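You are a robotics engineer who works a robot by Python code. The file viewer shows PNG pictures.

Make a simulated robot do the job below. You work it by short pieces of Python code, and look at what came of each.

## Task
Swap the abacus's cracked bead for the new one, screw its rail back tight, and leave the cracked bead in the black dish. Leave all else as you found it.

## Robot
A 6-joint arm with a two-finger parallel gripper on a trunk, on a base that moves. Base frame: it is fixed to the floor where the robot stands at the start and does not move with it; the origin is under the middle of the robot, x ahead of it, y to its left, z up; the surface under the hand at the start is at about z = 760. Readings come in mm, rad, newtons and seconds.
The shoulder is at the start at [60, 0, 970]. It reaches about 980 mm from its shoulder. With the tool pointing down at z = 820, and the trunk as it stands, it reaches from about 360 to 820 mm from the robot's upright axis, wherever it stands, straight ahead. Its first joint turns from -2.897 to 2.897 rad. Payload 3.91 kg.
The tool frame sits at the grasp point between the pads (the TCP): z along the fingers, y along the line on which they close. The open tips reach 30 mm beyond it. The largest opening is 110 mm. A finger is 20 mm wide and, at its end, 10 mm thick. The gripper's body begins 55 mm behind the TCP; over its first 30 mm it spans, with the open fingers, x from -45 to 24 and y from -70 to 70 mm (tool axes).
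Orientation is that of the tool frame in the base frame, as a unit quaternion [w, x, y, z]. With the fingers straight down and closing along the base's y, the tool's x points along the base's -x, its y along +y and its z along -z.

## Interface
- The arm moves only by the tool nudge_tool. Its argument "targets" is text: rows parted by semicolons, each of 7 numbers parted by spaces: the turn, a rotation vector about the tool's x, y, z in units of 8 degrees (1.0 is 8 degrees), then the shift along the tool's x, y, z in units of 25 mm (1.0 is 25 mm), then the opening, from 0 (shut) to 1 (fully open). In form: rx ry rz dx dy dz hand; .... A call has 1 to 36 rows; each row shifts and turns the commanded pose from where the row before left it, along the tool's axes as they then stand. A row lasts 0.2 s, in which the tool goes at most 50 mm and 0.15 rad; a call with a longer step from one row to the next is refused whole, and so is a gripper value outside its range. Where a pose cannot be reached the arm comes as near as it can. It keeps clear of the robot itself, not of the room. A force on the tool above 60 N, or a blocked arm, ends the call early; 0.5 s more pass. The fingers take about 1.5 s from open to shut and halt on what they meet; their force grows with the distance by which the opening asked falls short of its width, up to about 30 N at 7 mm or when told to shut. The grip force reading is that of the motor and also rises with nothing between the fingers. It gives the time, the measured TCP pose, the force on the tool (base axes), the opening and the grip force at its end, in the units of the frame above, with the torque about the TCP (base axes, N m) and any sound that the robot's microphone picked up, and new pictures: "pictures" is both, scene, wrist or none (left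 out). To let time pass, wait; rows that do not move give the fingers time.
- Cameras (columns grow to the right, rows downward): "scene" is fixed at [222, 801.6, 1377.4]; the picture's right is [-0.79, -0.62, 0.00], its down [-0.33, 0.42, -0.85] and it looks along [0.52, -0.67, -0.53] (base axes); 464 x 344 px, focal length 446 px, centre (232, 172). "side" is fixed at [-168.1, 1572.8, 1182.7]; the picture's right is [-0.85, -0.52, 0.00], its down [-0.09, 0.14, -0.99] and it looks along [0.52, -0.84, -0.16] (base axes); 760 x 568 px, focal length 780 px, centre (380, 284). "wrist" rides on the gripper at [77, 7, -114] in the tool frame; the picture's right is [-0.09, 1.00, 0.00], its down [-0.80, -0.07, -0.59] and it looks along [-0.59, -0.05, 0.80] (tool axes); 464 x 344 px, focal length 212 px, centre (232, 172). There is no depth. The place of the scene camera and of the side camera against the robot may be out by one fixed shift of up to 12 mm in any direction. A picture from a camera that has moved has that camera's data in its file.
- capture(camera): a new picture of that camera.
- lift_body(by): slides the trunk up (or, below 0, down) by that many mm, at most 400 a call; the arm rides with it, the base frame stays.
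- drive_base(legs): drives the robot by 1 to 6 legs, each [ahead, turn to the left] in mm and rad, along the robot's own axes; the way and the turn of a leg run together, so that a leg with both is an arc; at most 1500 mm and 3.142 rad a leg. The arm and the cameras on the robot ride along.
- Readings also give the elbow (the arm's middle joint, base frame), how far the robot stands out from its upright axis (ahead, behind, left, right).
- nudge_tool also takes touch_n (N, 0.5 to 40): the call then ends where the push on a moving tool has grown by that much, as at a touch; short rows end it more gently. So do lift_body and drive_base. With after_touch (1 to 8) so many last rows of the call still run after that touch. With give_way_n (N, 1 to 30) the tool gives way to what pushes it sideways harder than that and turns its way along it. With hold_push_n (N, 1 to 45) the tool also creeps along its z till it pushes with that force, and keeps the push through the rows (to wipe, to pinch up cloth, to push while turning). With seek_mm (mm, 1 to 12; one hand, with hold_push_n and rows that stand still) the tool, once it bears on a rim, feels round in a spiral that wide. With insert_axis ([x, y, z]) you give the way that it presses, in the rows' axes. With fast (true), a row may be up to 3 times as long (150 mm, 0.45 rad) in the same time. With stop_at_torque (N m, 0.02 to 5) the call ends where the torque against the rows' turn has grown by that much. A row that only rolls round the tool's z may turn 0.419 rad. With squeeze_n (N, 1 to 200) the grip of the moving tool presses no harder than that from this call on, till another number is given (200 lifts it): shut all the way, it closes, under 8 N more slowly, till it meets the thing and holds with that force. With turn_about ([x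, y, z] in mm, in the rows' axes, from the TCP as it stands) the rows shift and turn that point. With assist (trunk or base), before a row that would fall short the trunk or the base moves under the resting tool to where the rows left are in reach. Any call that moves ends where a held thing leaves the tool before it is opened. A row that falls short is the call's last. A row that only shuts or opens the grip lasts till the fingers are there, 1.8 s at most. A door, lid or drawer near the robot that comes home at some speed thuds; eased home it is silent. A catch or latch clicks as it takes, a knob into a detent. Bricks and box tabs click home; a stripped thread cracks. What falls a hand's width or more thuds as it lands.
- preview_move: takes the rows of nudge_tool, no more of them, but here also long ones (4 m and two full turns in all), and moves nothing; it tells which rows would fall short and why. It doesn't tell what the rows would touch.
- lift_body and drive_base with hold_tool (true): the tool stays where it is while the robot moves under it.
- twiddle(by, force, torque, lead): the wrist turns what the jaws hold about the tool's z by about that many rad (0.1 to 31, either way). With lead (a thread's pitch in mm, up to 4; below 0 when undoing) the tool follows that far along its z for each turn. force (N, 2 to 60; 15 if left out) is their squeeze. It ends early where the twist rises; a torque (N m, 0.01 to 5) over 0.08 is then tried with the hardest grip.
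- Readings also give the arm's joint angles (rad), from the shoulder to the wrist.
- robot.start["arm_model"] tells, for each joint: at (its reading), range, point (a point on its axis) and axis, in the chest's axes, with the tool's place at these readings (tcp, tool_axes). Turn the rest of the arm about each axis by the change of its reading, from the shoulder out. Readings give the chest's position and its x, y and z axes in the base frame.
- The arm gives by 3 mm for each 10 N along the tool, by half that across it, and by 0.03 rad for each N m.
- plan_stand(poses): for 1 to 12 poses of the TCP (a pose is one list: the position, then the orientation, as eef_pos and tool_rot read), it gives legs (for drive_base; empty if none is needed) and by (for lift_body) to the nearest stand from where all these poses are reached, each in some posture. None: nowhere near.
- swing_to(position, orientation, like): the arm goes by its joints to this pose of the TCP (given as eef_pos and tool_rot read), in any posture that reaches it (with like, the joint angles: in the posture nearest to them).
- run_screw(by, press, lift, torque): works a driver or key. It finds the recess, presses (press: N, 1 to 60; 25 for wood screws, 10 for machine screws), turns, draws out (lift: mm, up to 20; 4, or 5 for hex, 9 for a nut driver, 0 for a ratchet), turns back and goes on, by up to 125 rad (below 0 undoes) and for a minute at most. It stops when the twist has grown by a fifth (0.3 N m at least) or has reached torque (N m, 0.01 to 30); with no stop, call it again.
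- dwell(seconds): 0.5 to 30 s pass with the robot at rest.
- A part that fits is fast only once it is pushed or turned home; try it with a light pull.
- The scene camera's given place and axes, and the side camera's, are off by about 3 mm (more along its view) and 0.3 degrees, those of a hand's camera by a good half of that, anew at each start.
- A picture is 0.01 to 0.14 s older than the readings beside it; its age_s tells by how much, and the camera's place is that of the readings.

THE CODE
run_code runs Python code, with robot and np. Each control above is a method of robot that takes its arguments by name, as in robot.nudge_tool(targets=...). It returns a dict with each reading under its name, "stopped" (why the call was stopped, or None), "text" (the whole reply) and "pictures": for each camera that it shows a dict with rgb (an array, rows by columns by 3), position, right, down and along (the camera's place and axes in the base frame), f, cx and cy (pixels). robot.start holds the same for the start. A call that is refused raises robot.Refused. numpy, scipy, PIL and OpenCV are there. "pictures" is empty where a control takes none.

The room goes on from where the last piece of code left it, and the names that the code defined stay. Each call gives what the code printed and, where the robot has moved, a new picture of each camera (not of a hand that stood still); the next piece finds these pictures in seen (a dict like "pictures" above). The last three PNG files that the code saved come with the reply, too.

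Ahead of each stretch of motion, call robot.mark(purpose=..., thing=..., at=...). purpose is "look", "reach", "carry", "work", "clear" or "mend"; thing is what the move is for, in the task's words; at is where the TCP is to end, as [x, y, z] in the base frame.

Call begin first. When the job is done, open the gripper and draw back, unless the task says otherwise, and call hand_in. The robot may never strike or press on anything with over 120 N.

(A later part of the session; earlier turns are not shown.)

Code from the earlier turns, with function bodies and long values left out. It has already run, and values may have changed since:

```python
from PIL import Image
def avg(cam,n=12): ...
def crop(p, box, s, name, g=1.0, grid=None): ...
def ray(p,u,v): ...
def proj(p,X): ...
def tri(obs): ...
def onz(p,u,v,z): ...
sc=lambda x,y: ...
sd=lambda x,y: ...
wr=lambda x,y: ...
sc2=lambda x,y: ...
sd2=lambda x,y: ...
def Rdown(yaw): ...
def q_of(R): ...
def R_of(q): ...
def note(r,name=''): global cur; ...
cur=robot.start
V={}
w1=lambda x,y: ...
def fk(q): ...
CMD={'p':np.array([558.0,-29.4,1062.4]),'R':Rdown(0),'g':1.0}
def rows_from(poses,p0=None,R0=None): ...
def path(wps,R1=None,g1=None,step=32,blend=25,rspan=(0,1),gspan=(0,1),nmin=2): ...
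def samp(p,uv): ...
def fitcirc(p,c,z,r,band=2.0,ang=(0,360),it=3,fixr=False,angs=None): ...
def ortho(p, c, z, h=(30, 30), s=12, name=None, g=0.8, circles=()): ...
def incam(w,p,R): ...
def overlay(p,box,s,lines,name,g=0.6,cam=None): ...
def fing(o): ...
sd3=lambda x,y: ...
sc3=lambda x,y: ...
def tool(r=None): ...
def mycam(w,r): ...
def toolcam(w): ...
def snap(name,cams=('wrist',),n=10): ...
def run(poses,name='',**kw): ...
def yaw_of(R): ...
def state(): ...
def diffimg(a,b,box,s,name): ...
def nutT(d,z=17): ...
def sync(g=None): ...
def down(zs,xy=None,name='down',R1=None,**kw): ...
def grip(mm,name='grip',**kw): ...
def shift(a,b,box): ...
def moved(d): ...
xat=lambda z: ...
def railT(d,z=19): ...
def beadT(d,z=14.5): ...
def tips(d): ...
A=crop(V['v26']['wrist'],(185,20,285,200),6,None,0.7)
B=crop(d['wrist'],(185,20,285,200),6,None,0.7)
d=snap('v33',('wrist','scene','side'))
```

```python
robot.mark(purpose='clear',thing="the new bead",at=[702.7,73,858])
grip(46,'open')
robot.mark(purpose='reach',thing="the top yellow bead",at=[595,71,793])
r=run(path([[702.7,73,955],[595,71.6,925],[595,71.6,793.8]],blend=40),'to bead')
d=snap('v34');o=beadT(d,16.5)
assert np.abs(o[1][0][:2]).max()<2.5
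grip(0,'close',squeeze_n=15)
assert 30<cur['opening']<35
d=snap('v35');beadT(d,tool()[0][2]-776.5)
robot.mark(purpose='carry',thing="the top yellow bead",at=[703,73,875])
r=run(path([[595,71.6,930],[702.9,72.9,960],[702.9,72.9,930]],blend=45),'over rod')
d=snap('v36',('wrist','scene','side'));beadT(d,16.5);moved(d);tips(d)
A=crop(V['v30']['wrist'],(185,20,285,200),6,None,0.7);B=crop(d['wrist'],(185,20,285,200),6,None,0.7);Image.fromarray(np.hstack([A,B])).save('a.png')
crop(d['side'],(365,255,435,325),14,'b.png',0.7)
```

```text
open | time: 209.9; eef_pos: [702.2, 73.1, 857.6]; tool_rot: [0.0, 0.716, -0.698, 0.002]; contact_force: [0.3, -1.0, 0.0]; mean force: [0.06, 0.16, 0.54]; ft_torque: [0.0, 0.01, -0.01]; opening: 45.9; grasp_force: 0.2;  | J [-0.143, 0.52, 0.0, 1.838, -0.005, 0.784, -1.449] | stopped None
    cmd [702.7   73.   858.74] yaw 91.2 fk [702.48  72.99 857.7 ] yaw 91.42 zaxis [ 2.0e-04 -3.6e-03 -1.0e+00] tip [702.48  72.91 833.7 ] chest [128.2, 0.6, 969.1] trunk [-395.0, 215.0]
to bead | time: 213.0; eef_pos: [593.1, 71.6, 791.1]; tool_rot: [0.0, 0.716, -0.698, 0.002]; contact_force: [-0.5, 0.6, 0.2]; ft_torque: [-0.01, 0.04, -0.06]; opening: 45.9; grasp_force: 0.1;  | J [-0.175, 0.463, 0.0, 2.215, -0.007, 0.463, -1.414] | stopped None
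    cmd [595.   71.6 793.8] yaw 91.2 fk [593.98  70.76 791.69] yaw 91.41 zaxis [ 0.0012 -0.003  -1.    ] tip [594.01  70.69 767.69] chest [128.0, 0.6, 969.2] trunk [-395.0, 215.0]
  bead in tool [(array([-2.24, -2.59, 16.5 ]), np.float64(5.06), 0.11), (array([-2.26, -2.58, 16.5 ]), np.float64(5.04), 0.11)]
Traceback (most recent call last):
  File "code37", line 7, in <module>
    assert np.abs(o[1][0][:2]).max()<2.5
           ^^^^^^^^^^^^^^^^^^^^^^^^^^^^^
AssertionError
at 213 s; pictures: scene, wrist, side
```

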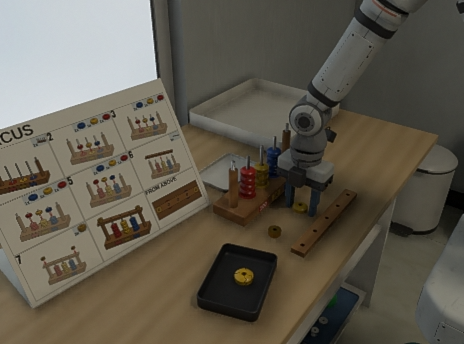

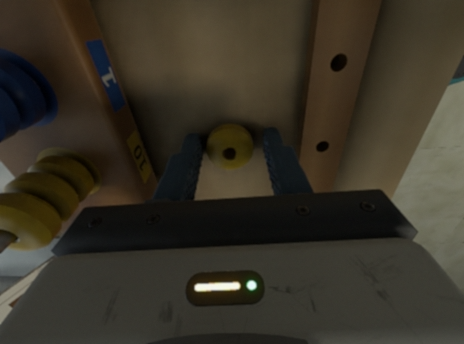

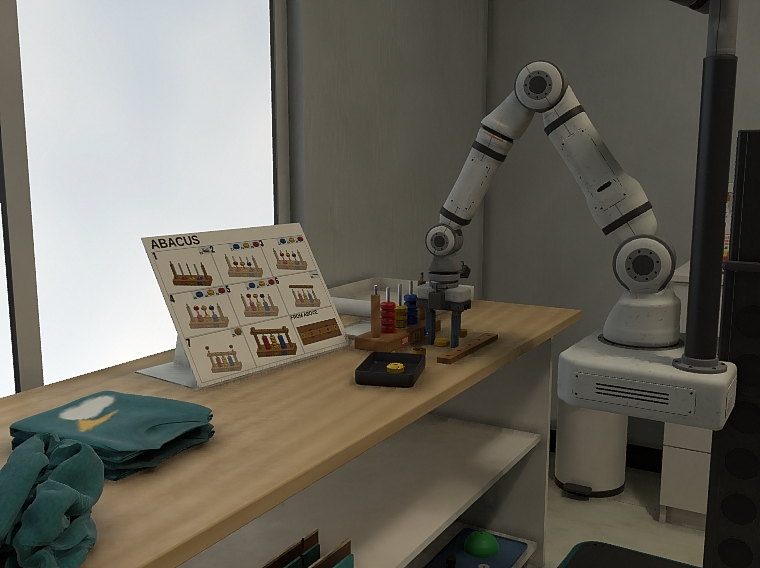

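```python
def darkc(p,c,z,R=7.5,it=3):
    c=np.array(c[:2],float)
    for _ in range(it):
        g=np.arange(-R,R+.01,.2);X=np.stack([*np.meshgrid(c[0]+g,c[1]+g,indexing='ij'),np.full((len(g),len(g)),z)],-1)
        s=samp(p,proj(p,X))[...,:2].mean(-1);rr=np.linalg.norm(X[...,:2]-c,axis=-1)
        lo=np.percentile(s[rr<R],8);hi=np.percentile(s[(rr>R-1.2)&(rr<R)],25);m=(s<(lo+hi)/2)&(rr<R);c=X[m][:,:2].mean(0)
    return c.round(2),round(float(np.sqrt(m.sum()*.04/np.pi)),2)
for k,z in(('v24',16.2),('v34',15.2),('v30',17),('v26',15.7)):
    print(k,darkc(V[k]['t'],(0,0),z),fitcirc(V[k]['t'],(0,0),z+8.5,17.5,band=2.5))
crop(V['v34']['wrist'],(160,100,300,200),8,'a.png',0.6)
```

```text
v24 (array([ 0.18, -0.26]), 4.48) (array([-0.95, -0.78, 24.7 ]), np.float64(18.36), 0.39)
v34 (array([-1.18, -2.33]), 4.75) (array([-1.55, -2.32, 23.7 ]), np.float64(18.77), 0.38)
v30 (array([ 0.29, -0.57]), 4.39) (array([-1.29, -0.03, 25.5 ]), np.float64(19.06), 0.75)
v26 (array([ 0.07, -0.36]), 4.23) (array([-1.17, -0.49, 24.2 ]), np.float64(19.14), 0.7)
at 213 s; pictures: a.png
```

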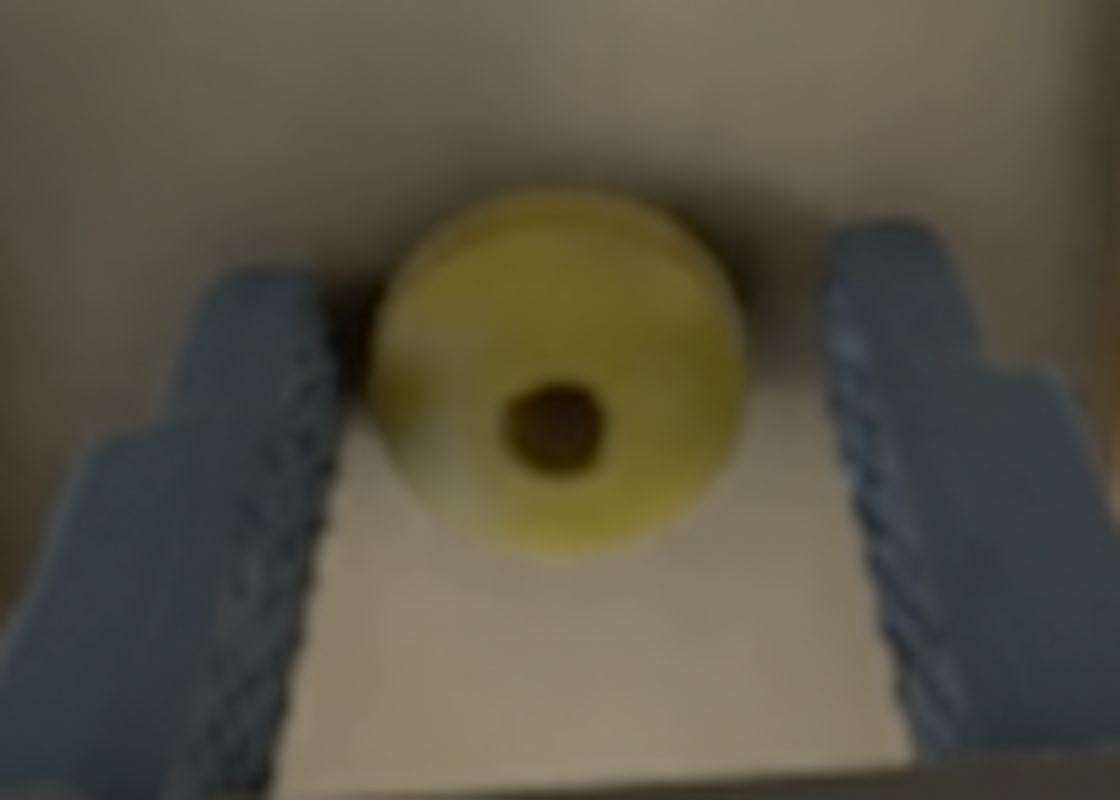

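```python
CMD['p'][2]-=1.0
p=CMD['p']+[1.7,1.1,0.8]
r=run([(p,CMD['R'],40/110),(p,CMD['R'],0)],'close',squeeze_n=15)
assert 30<cur['opening']<35
d=snap('v35');zb=tool()[0][2]-776.5;print(zb,darkc(d['t'],(0,0),zb))
robot.mark(purpose='carry',thing="the top yellow bead",at=[703,73,875])
r=run(path([[p[0],p[1],930],[702.9,72.9,960],[702.9,72.9,930]],blend=45),'over rod')
d=snap('v36',('wrist','scene','side'));print(darkc(d['t'],(0,0),zb));moved(d);tips(d)
A=crop(V['v30']['wrist'],(185,20,285,200),6,None,0.7);B=crop(d['wrist'],(185,20,285,200),6,None,0.7);Image.fromarray(np.hstack([A,B])).save('a.png')
crop(d['side'],(365,255,435,325),14,'b.png',0.7)
```

```text
close | time: 214.1; eef_pos: [597.4, 72.8, 792.4]; tool_rot: [0.0, 0.716, -0.698, 0.002]; contact_force: [-0.4, 0.1, -0.2]; ft_torque: [-0.01, -0.01, 0.0]; opening: 31.9; grasp_force: 14.7;  | J [-0.178, 0.464, 0.0, 2.206, -0.009, 0.469, -1.41] | stopped None
    cmd [596.7  72.7 793.6] yaw 91.2 fk [597.    72.36 793.09] yaw 91.45 zaxis [ 0.0034 -0.0035 -1.    ] tip [597.08  72.28 769.09] chest [128.2, 0.6, 969.2] trunk [-395.0, 215.0]
16.587490575029506 (array([ 0.27, -0.5 ]), 4.46)
over rod | time: 216.6; eef_pos: [703.4, 73.4, 929.3]; tool_rot: [0.0, 0.716, -0.698, 0.002]; contact_force: [0.4, -0.7, 0.3]; ft_torque: [0.02, -0.02, 0.0]; opening: 31.8; grasp_force: 14.3;  | J [-0.143, 0.417, 0.0, 1.777, -0.003, 0.946, -1.449] | stopped None
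    cmd [702.9  72.9 930. ] yaw 91.2 fk [702.43  73.21 929.93] yaw 91.32 zaxis [ 0.002  -0.0022 -1.    ] tip [702.48  73.16 905.93] chest [128.1, 0.6, 969.2] trunk [-395.0, 215.0]
(array([-0.08, -0.47]), 4.38)
scene {'lab1': [-0.51, -0.42], 'lab100': [-0.67, -0.28], 'cornerL': [-0.48, -0.33]}
side {'lab1': [-0.74, -0.13], 'lab100': [-0.85, -0.07], 'postL': [-0.88, 0.1], 'postR': [-0.37, 0.3]}
  blue [(array([703.82,  19.11, 891.  ]), np.float64(3.18), 0.21), (array([705.14,  19.33, 850.  ]), np.float64(17.31), 0.14)]
at 217 s; pictures: scene, wrist, side, a.png, b.png
```

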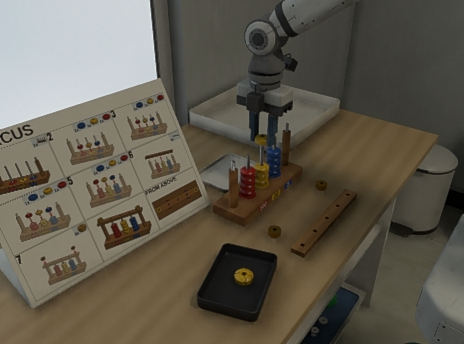

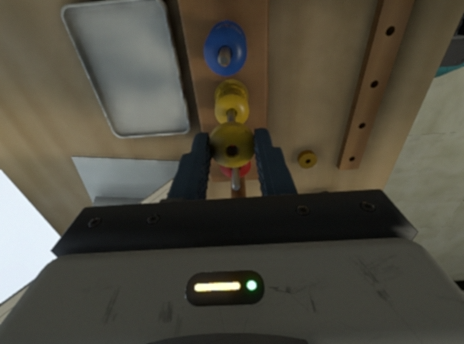

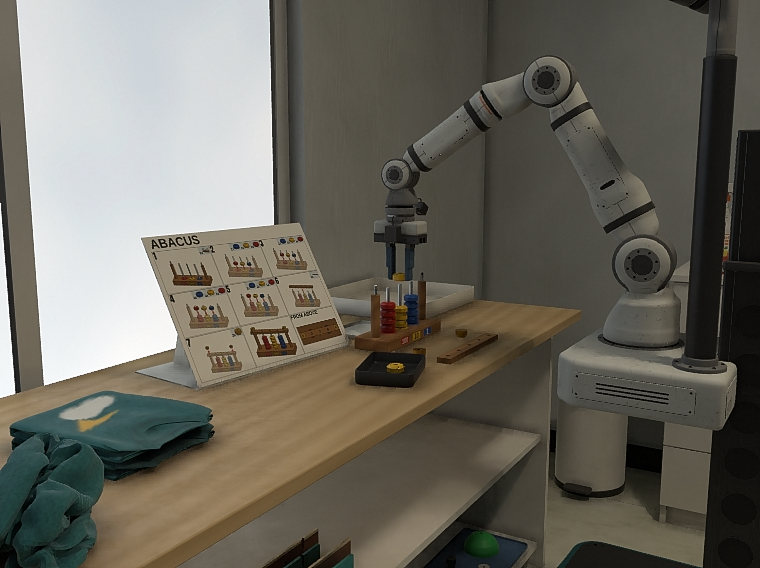

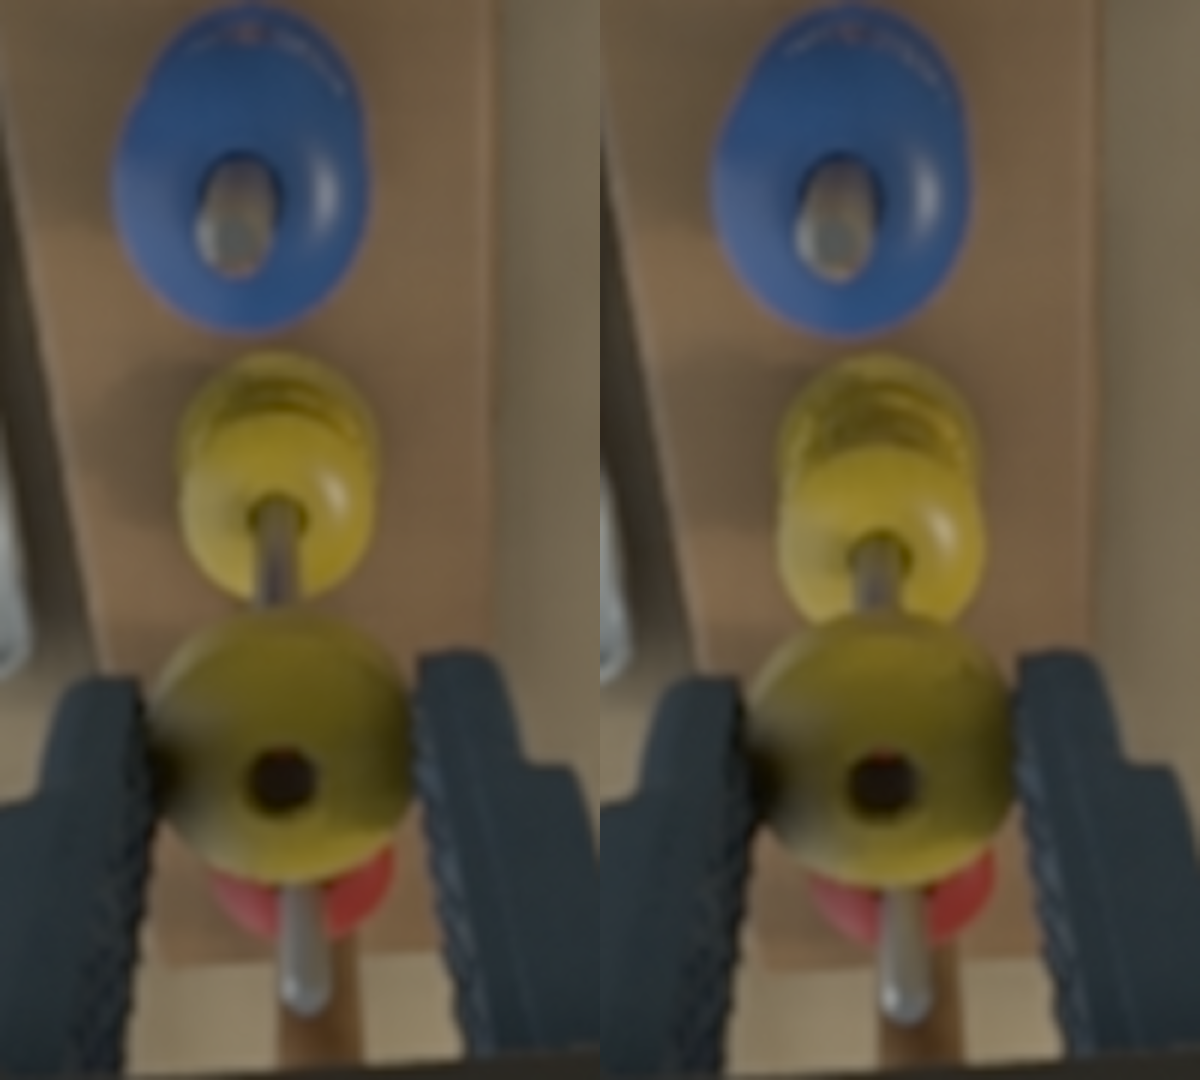

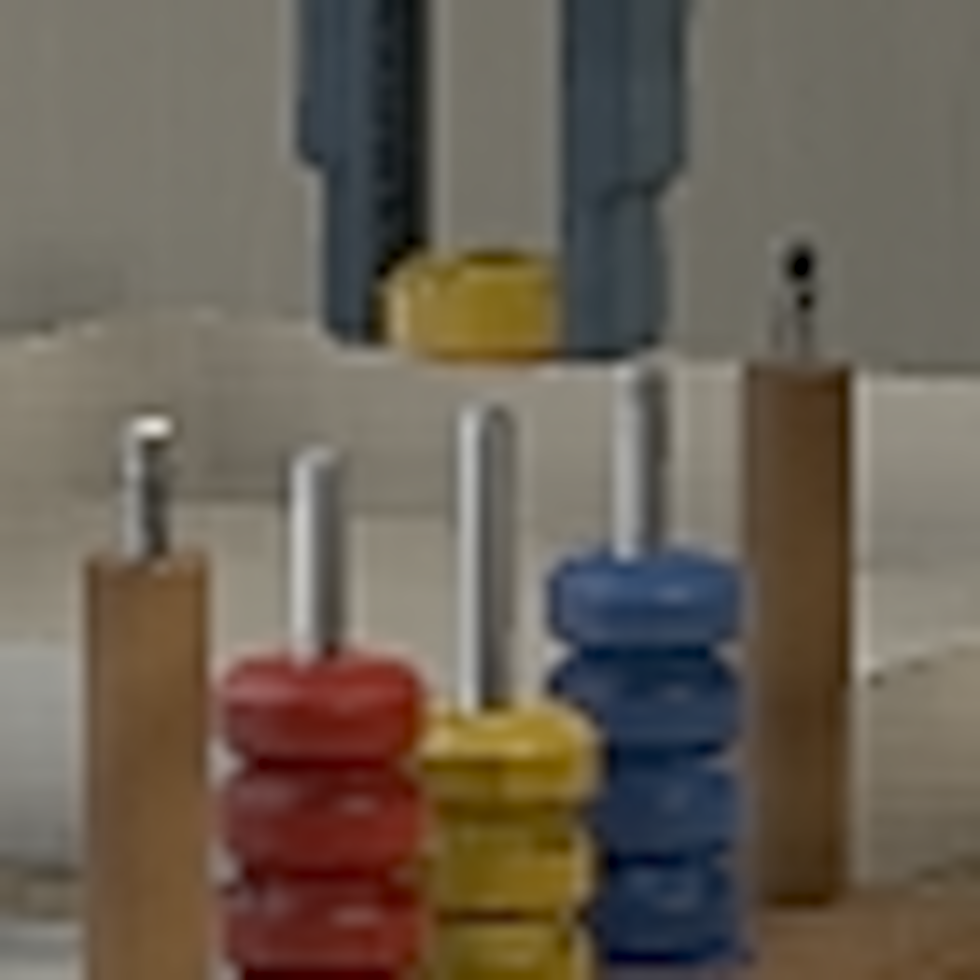

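```python
r=down([927,925,923.5,922,920,917.5]+list(np.arange(914,880,-4.))+[879,877,875.5,874.5,873.5,872.5,871.5,870.5],xy=(702.8,72.9),touch_n=6)
d=snap('v37',('wrist','scene','side'));moved(d)
crop(d['wrist'],(140,40,330,215),5,'a.png',0.7)
crop(d['side'],(365,270,435,345),14,'b.png',0.7)
```

```text
down | time: 222.0; eef_pos: [703.2, 73.8, 873.1]; tool_rot: [0.0, 0.716, -0.698, 0.002]; contact_force: [-0.8, -0.1, 1.7]; ft_torque: [0.0, 0.01, -0.02]; opening: 31.8; grasp_force: 14.7;  | J [-0.143, 0.497, 0.0, 1.824, -0.005, 0.819, -1.449] | stopped stopped in row 23: the force on the tool changed by as much as was asked; the commanded pose now lies on the row's line, as far along as the tool got
    stopped in row 23: the force on the tool changed by as much as was asked; the commanded pose now lies on the row's line, as far along as the tool got
    cmd [702.8  72.9 870.5] yaw 91.2 fk [703.78  73.15 873.75] yaw 91.42 zaxis [ 0.0022 -0.0034 -1.    ] tip [703.83  73.07 849.75] chest [128.1, 0.6, 969.1] trunk [-395.0, 215.0]
scene {'lab1': [-0.5, -0.44], 'lab100': [-0.68, -0.29], 'cornerL': [-0.5, -0.34]}
side {'lab1': [-0.74, -0.11], 'lab100': [-0.84, -0.07], 'postL': [-0.88, 0.07], 'postR': [-0.4, 0.59]}
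at 222 s; pictures: scene, wrist, side, a.png, b.png
```

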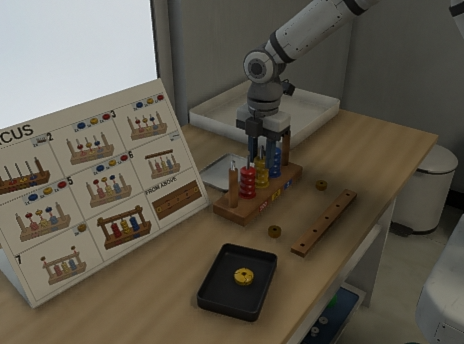

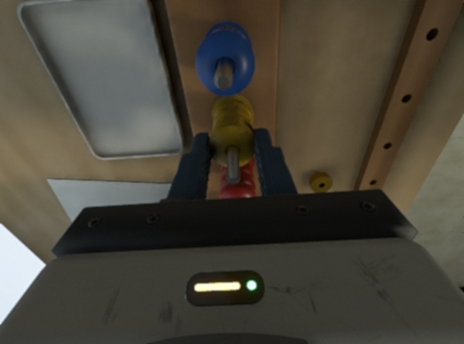

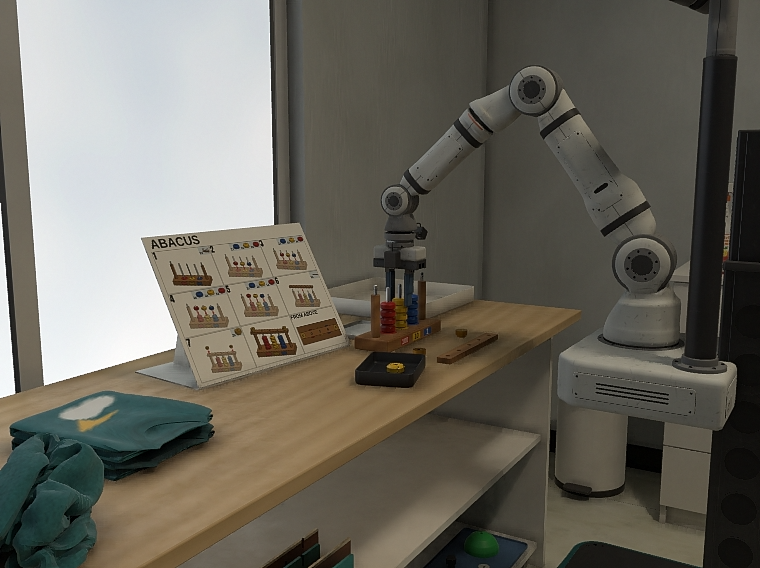

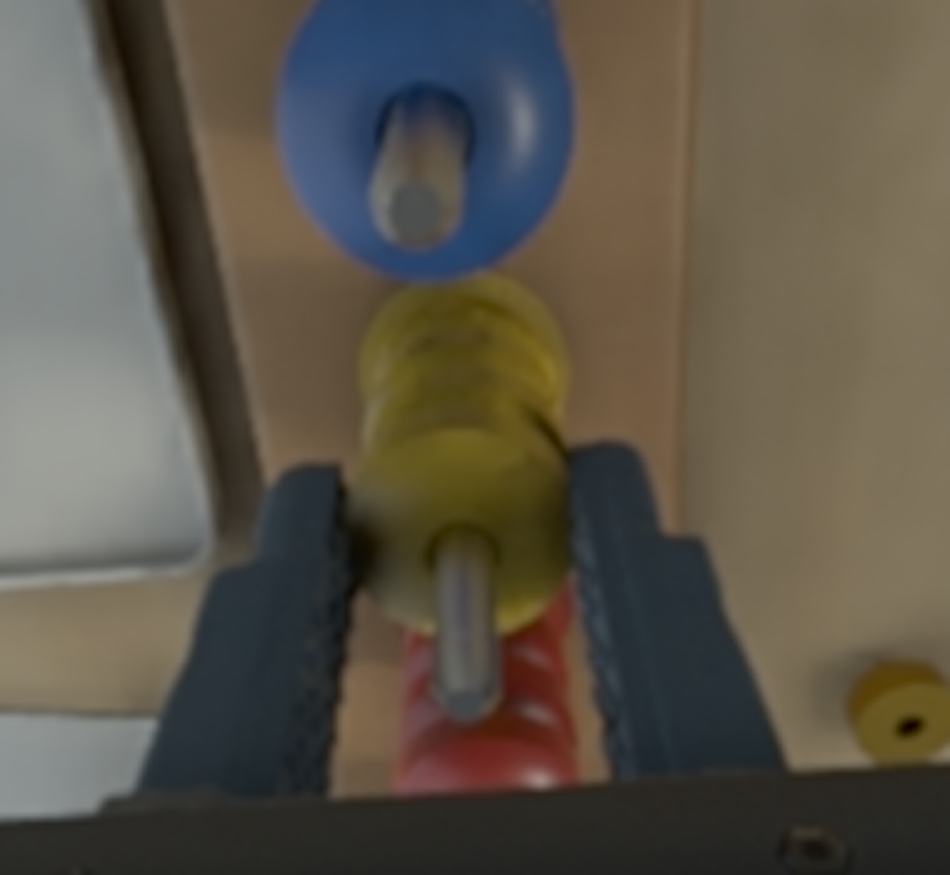

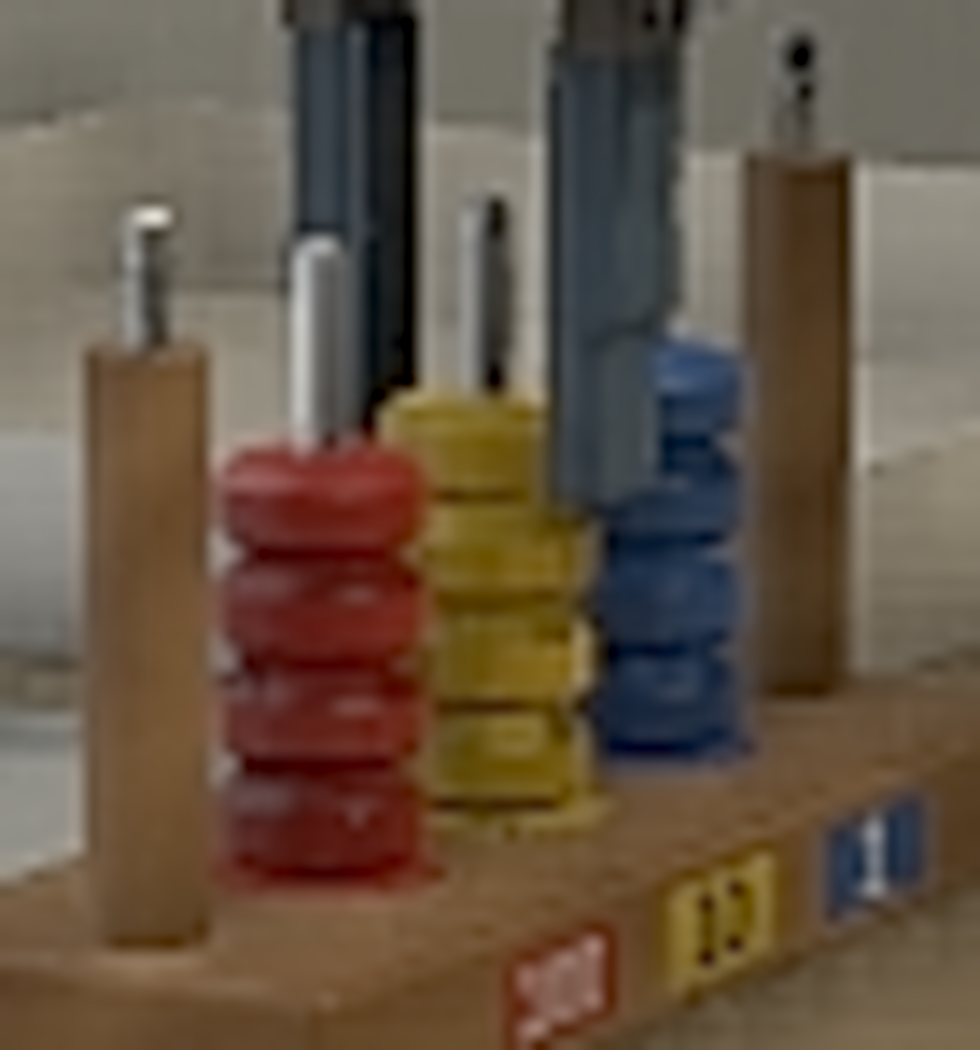

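```python
robot.mark(purpose='clear',thing="the top yellow bead",at=[703,73,874])
grip(46,'open')
CMD['p'][2]=tool()[0][2]-0.5
robot.mark(purpose='reach',thing="the rail",at=[529.7,73,792.3])
r=run(path([[702.8,72.9,960],[530,73.3,905],[530,73.3,806]],blend=50),'to rail')
d=snap('v38',('wrist','scene','side'))
for k in('v18','v38'):print([fitcirc(V[k]['w'],c,772,4.5,band=2.5) for c in[(530.5,18.5),(529.5,72.8)]])
crop(d['side'],(345,260,445,360),10,'b.png',0.7)
```

```text
open | time: 222.8; eef_pos: [703.3, 73.8, 872.8]; tool_rot: [0.0, 0.716, -0.698, 0.002]; contact_force: [1.0, 0.6, -0.3]; mean force: [0.03, 0.14, 0.35]; ft_torque: [0.02, 0.02, 0.02]; opening: 45.7; grasp_force: 0.0;  | J [-0.143, 0.499, 0.0, 1.824, -0.005, 0.819, -1.449] | stopped None
    cmd [702.8   72.9  873.75] yaw 91.2 fk [703.58  73.13 872.71] yaw 91.42 zaxis [ 2.0e-04 -3.7e-03 -1.0e+00] tip [703.59  73.04 848.71] chest [128.2, 0.6, 969.2] trunk [-395.0, 215.0]
to rail | time: 226.1; eef_pos: [530.1, 73.7, 806.0]; tool_rot: [0.0, 0.716, -0.698, 0.002]; contact_force: [-0.4, 0.4, 0.3]; ft_torque: [0.01, -0.02, 0.0]; opening: 45.7; grasp_force: 0.0;  | J [-0.216, 0.335, 0.0, 2.395, -0.01, 0.41, -1.37] | stopped None
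    cmd [530.   73.3 806. ] yaw 91.2 fk [530.55  73.94 806.07] yaw 91.40 zaxis [ 0.0025 -0.0035 -1.    ] tip [530.61  73.86 782.07] chest [128.0, 0.6, 969.2] trunk [-395.0, 215.0]
[(array([530.98,  18.46, 772.  ]), np.float64(4.49), 0.02), (array([529.92,  72.86, 772.  ]), np.float64(4.34), 0.01)]
[(array([531.07,  18.25, 772.  ]), np.float64(4.46), 0.08), (array([530.02,  72.72, 772.  ]), np.float64(4.35), 0.0)]
at 226 s; pictures: scene, wrist, side, b.png
```

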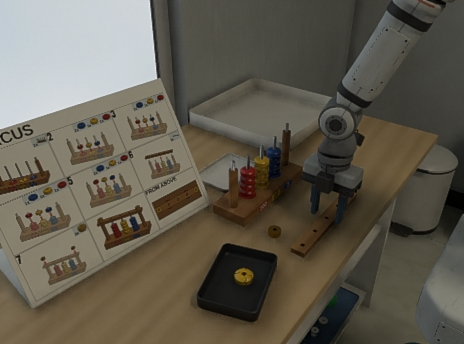

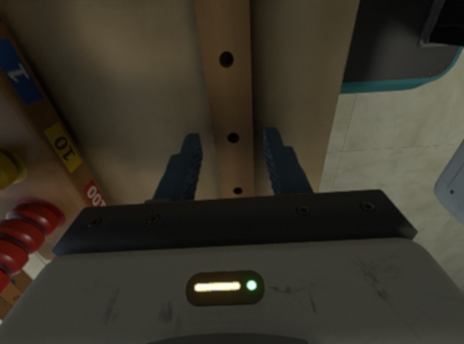

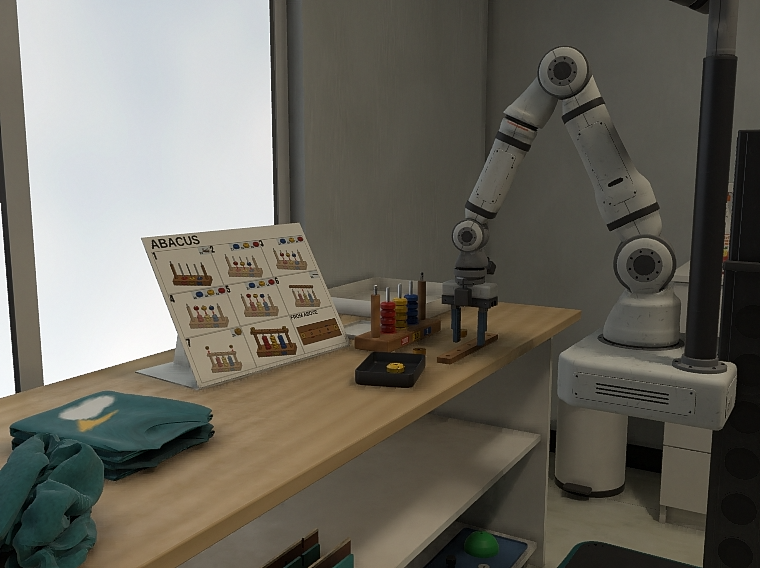

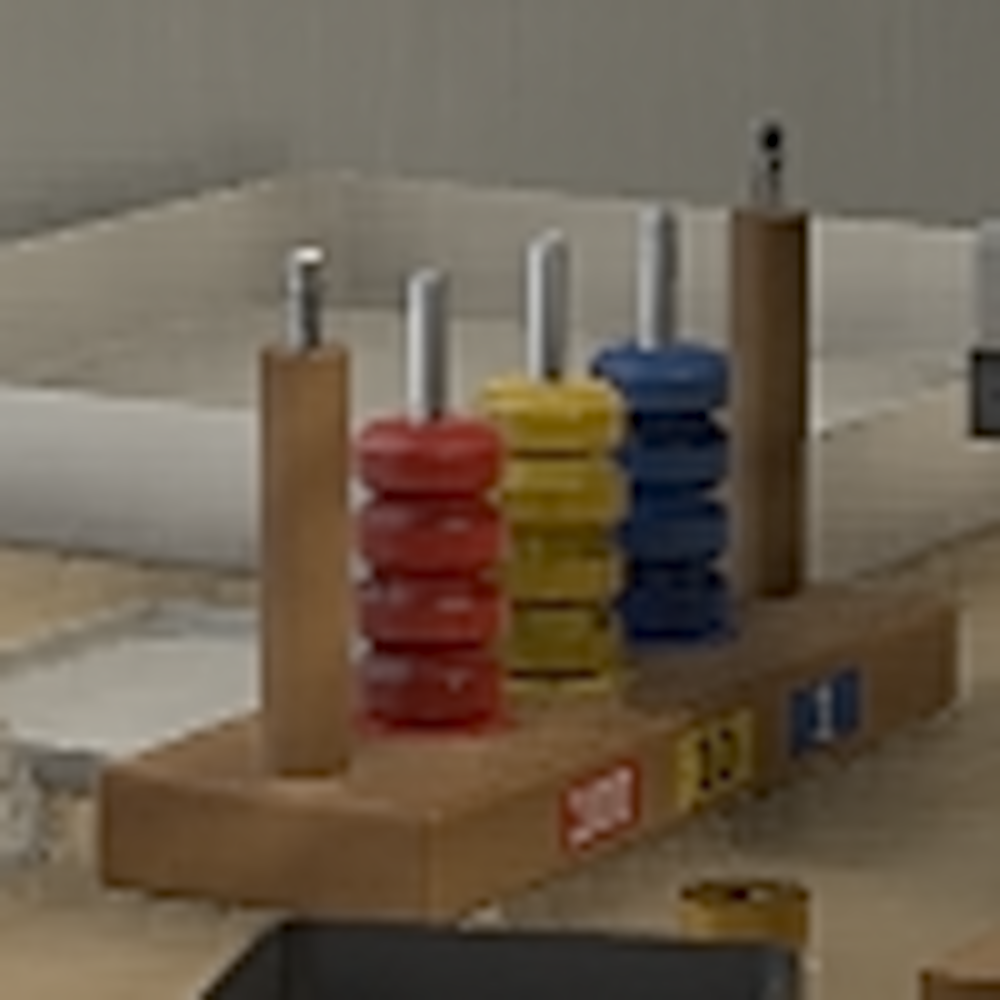

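```python
r=run(path([[529.5,72.3,791.8]],g1=39/110,step=8),'down rail')
grip(0,'close',squeeze_n=30)
assert 28<cur['opening']<31
d=snap('v39');zr=tool()[0][2]-772;print(zr);railT(d,zr)
robot.mark(purpose='carry',thing="the rail",at=[703.3,72.6,913])
r=run(path([[529.5,72.3,930],[703.3,72.6,975],[703.3,72.6,941]],blend=55),'rail over')
d=snap('v40',('wrist','scene','side'));railT(d,zr);moved(d)
A=crop(V['v16']['wrist'],(175,20,285,200),5.5,None,0.7);B=crop(d['wrist'],(175,20,285,200),5.5,None,0.7);Image.fromarray(np.hstack([A,B])).save('a.png')
crop(d['side'],(350,235,440,310),12,'b.png',0.7)
crop(d['scene'],(212,105,302,185),12,'c.png',0.7)
```

```text
down rail | time: 226.8; eef_pos: [528.9, 72.5, 791.9]; tool_rot: [0.0, 0.716, -0.698, 0.002]; contact_force: [0.5, -0.2, 0.6]; ft_torque: [0.02, 0.03, 0.0]; opening: 40.5; grasp_force: 0.0;  | J [-0.213, 0.37, 0.0, 2.405, -0.01, 0.367, -1.372] | stopped None
    cmd [529.5  72.3 791.8] yaw 91.2 fk [528.32  72.47 792.11] yaw 91.35 zaxis [ 5.0e-04 -3.6e-03 -1.0e+00] tip [528.33  72.38 768.11] chest [128.3, 0.6, 969.2] trunk [-395.0, 215.0]
close | time: 227.5; eef_pos: [529.3, 72.1, 791.8]; tool_rot: [0.0, 0.716, -0.698, 0.002]; contact_force: [-0.4, -0.8, -0.7]; mean force: [0.09, -0.4, -0.03]; ft_torque: [0.01, 0.07, 0.01]; opening: 29.2; grasp_force: 29.8;  | J [-0.213, 0.372, 0.0, 2.403, -0.01, 0.367, -1.374] | stopped None
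    cmd [529.5  72.3 791.8] yaw 91.2 fk [529.02  72.62 791.75] yaw 91.47 zaxis [ 5.0e-04 -3.6e-03 -1.0e+00] tip [529.04  72.53 767.75] chest [128.2, 0.6, 969.2] trunk [-395.0, 215.0]
19.746926682160847
  rail in tool [(array([ 5.365e+01, -5.000e-02,  1.975e+01]), np.float64(4.49), 0.0), (array([-0.7 , -0.3 , 19.75]), np.float64(4.38), 0.01)]
rail over | time: 230.6; eef_pos: [704.5, 73.3, 941.1]; tool_rot: [0.001, 0.716, -0.698, 0.001]; contact_force: [-1.2, 0.3, -1.5]; ft_torque: [0.0, 0.0, 0.02]; opening: 29.2; grasp_force: 30.0;  | J [-0.143, 0.407, 0.0, 1.756, -0.005, 0.977, -1.449] | stopped None
    cmd [703.3  72.6 941. ] yaw 91.2 fk [704.53  73.16 941.97] yaw 91.38 zaxis [ 0.0023 -0.0039 -1.    ] tip [704.58  73.07 917.97] chest [128.3, 0.6, 969.2] trunk [-395.0, 215.0]
  rail in tool [(array([ 5.373e+01, -5.000e-02,  1.975e+01]), np.float64(4.6), 0.0), (array([-0.71, -0.36, 19.75]), np.float64(4.35), 0.09)]
scene {'lab1': [-0.52, -0.3], 'lab100': [-0.63, -0.33], 'cornerL': [-0.52, -0.34]}
side {'lab1': [-0.74, -0.06], 'lab100': [-0.78, -0.13], 'postL': [-0.92, 0.08], 'postR': [-0.35, 0.31]}
at 231 s; pictures: scene, wrist, side, a.png, b.png, c.png
```

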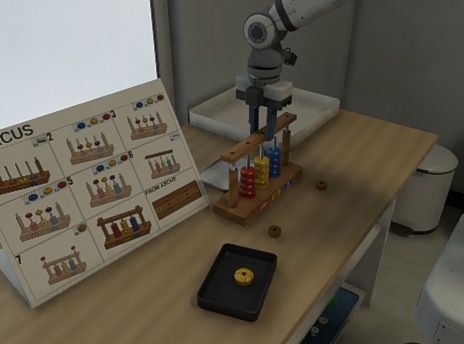

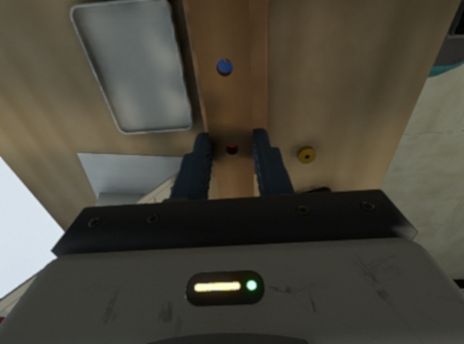

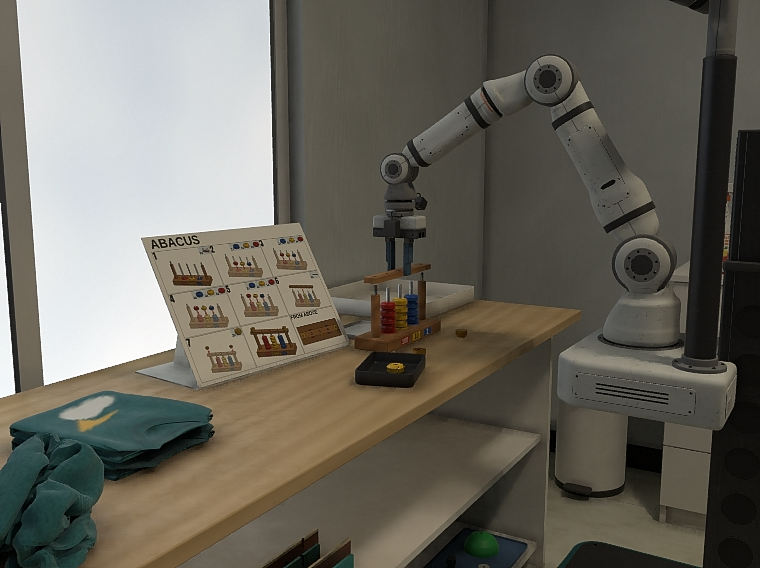

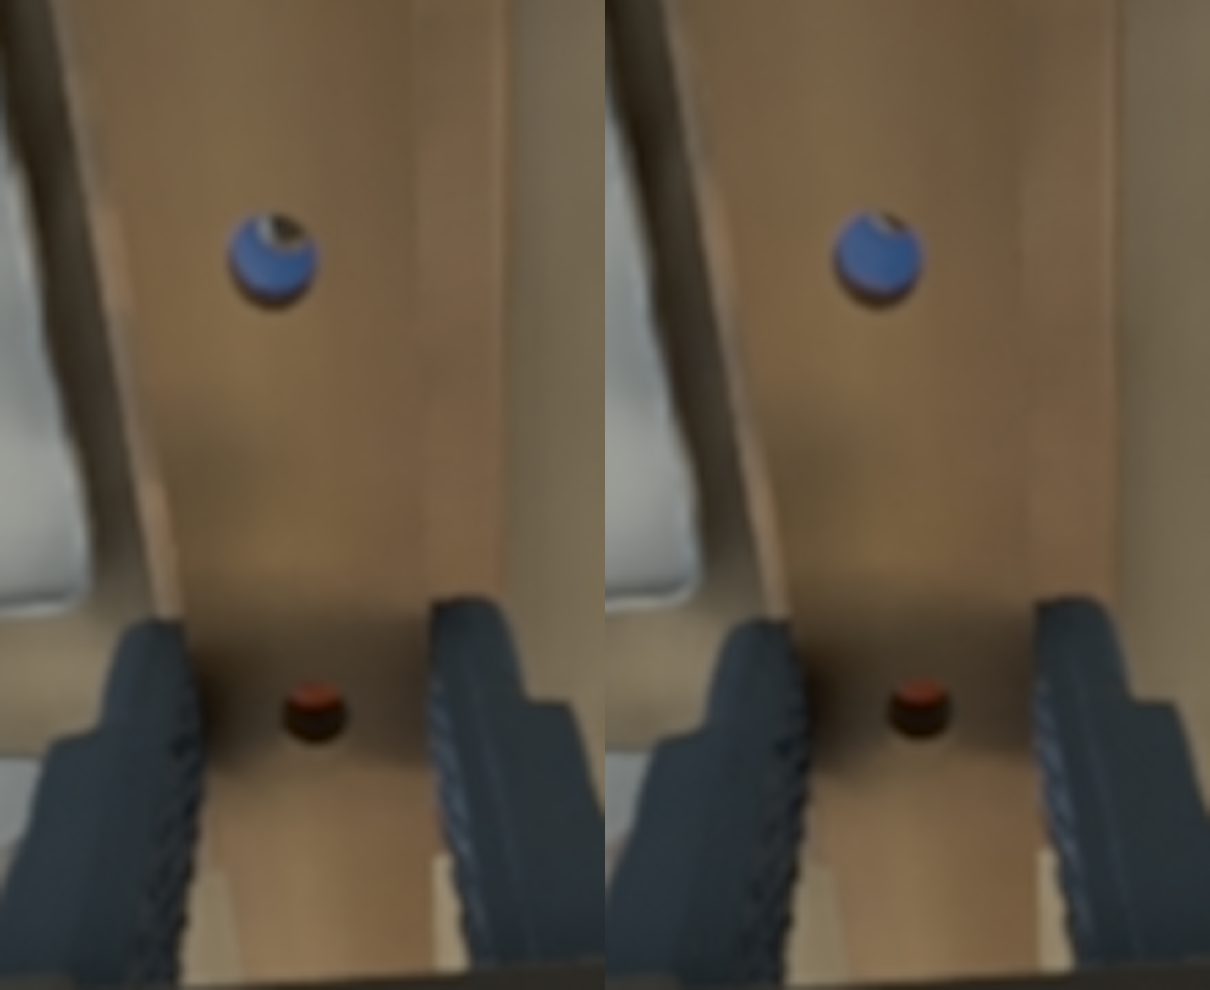

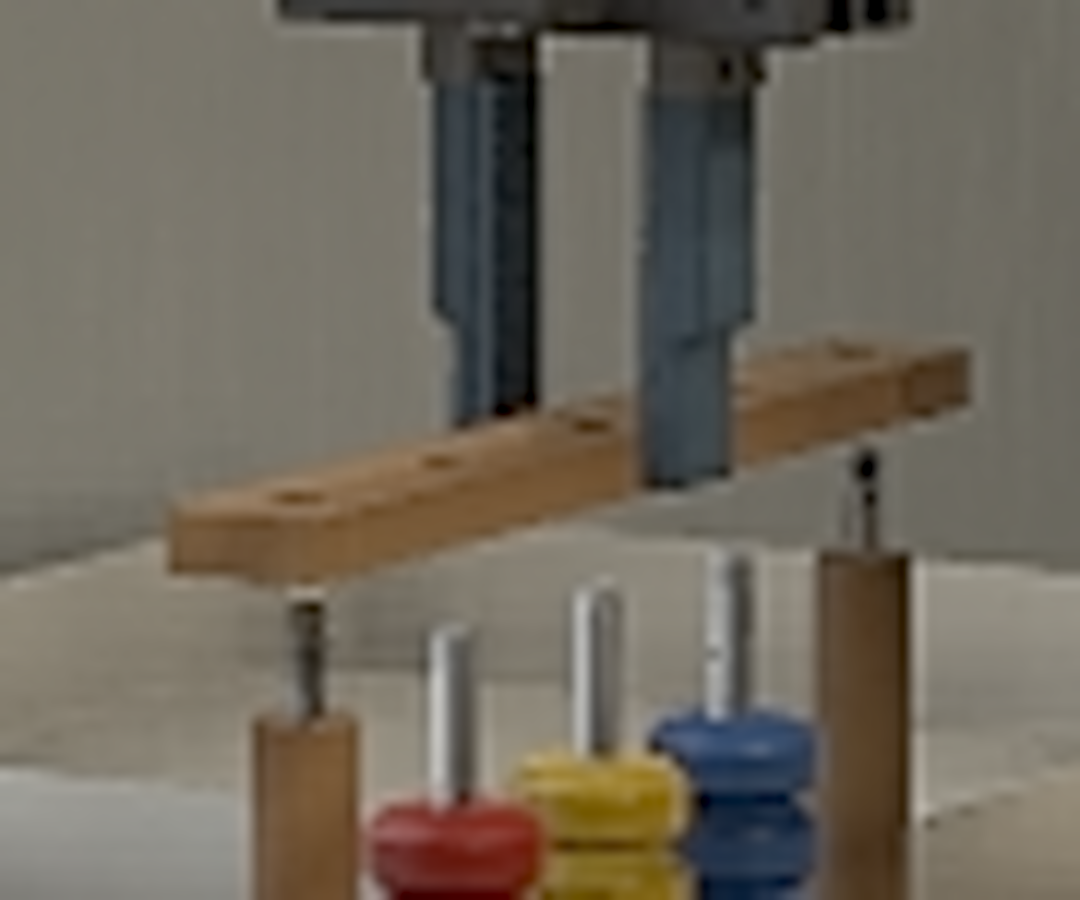

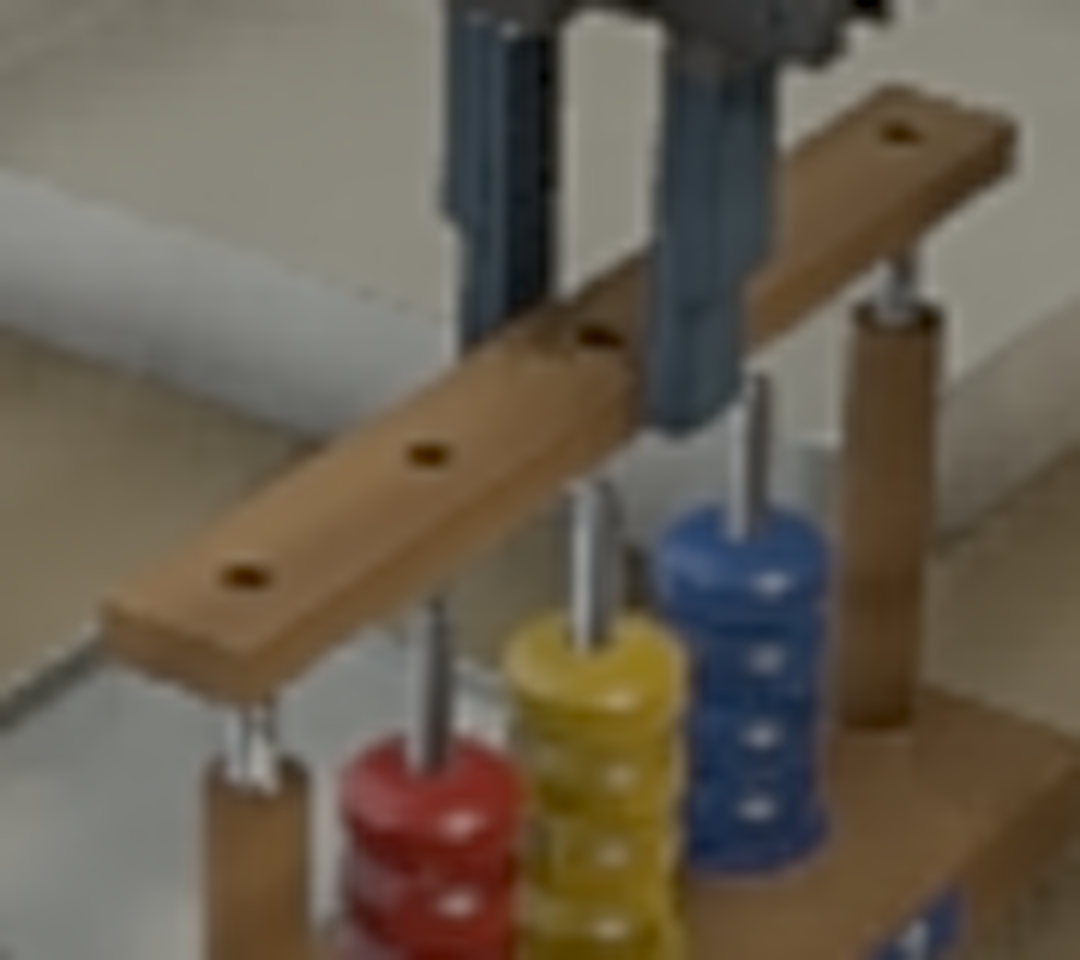

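```python
r=down([939.5,938,937,936,935,934,933,931.5,930,928,926.5,925],xy=(702.4,72.1),touch_n=4)
d=snap('v41',('wrist','scene','side'));railT(d,zr);moved(d)
crop(d['wrist'],(175,20,285,200),5.5,'a.png',0.7)
crop(d['side'],(350,235,440,310),12,'b.png',0.7)
crop(d['scene'],(212,105,302,185),12,'c.png',0.7)
```

```text
down | time: 233.3; eef_pos: [702.4, 72.7, 925.5]; tool_rot: [0.0, 0.716, -0.698, 0.002]; contact_force: [0.3, 0.9, 0.4]; ft_torque: [0.01, -0.01, -0.01]; opening: 29.2; grasp_force: 29.8;  | J [-0.141, 0.422, 0.0, 1.782, -0.005, 0.937, -1.45] | stopped None
    cmd [702.4  72.1 925. ] yaw 91.2 fk [702.3   71.82 925.73] yaw 91.33 zaxis [ 0.0013 -0.0039 -1.    ] tip [702.33  71.72 901.73] chest [128.3, 0.6, 969.2] trunk [-395.0, 215.0]
  rail in tool [(array([ 5.368e+01, -1.000e-02,  1.975e+01]), np.float64(4.54), 0.06), (array([-0.74, -0.39, 19.75]), np.float64(4.33), 0.07)]
scene {'lab1': [-0.53, -0.31], 'lab100': [-0.64, -0.33], 'cornerL': [-0.55, -0.36]}
side {'lab1': [-0.74, -0.07], 'lab100': [-0.78, -0.13], 'postL': [-0.92, 0.08], 'postR': [-0.35, 0.36]}
at 233 s; pictures: scene, wrist, side, a.png, b.png, c.png
```

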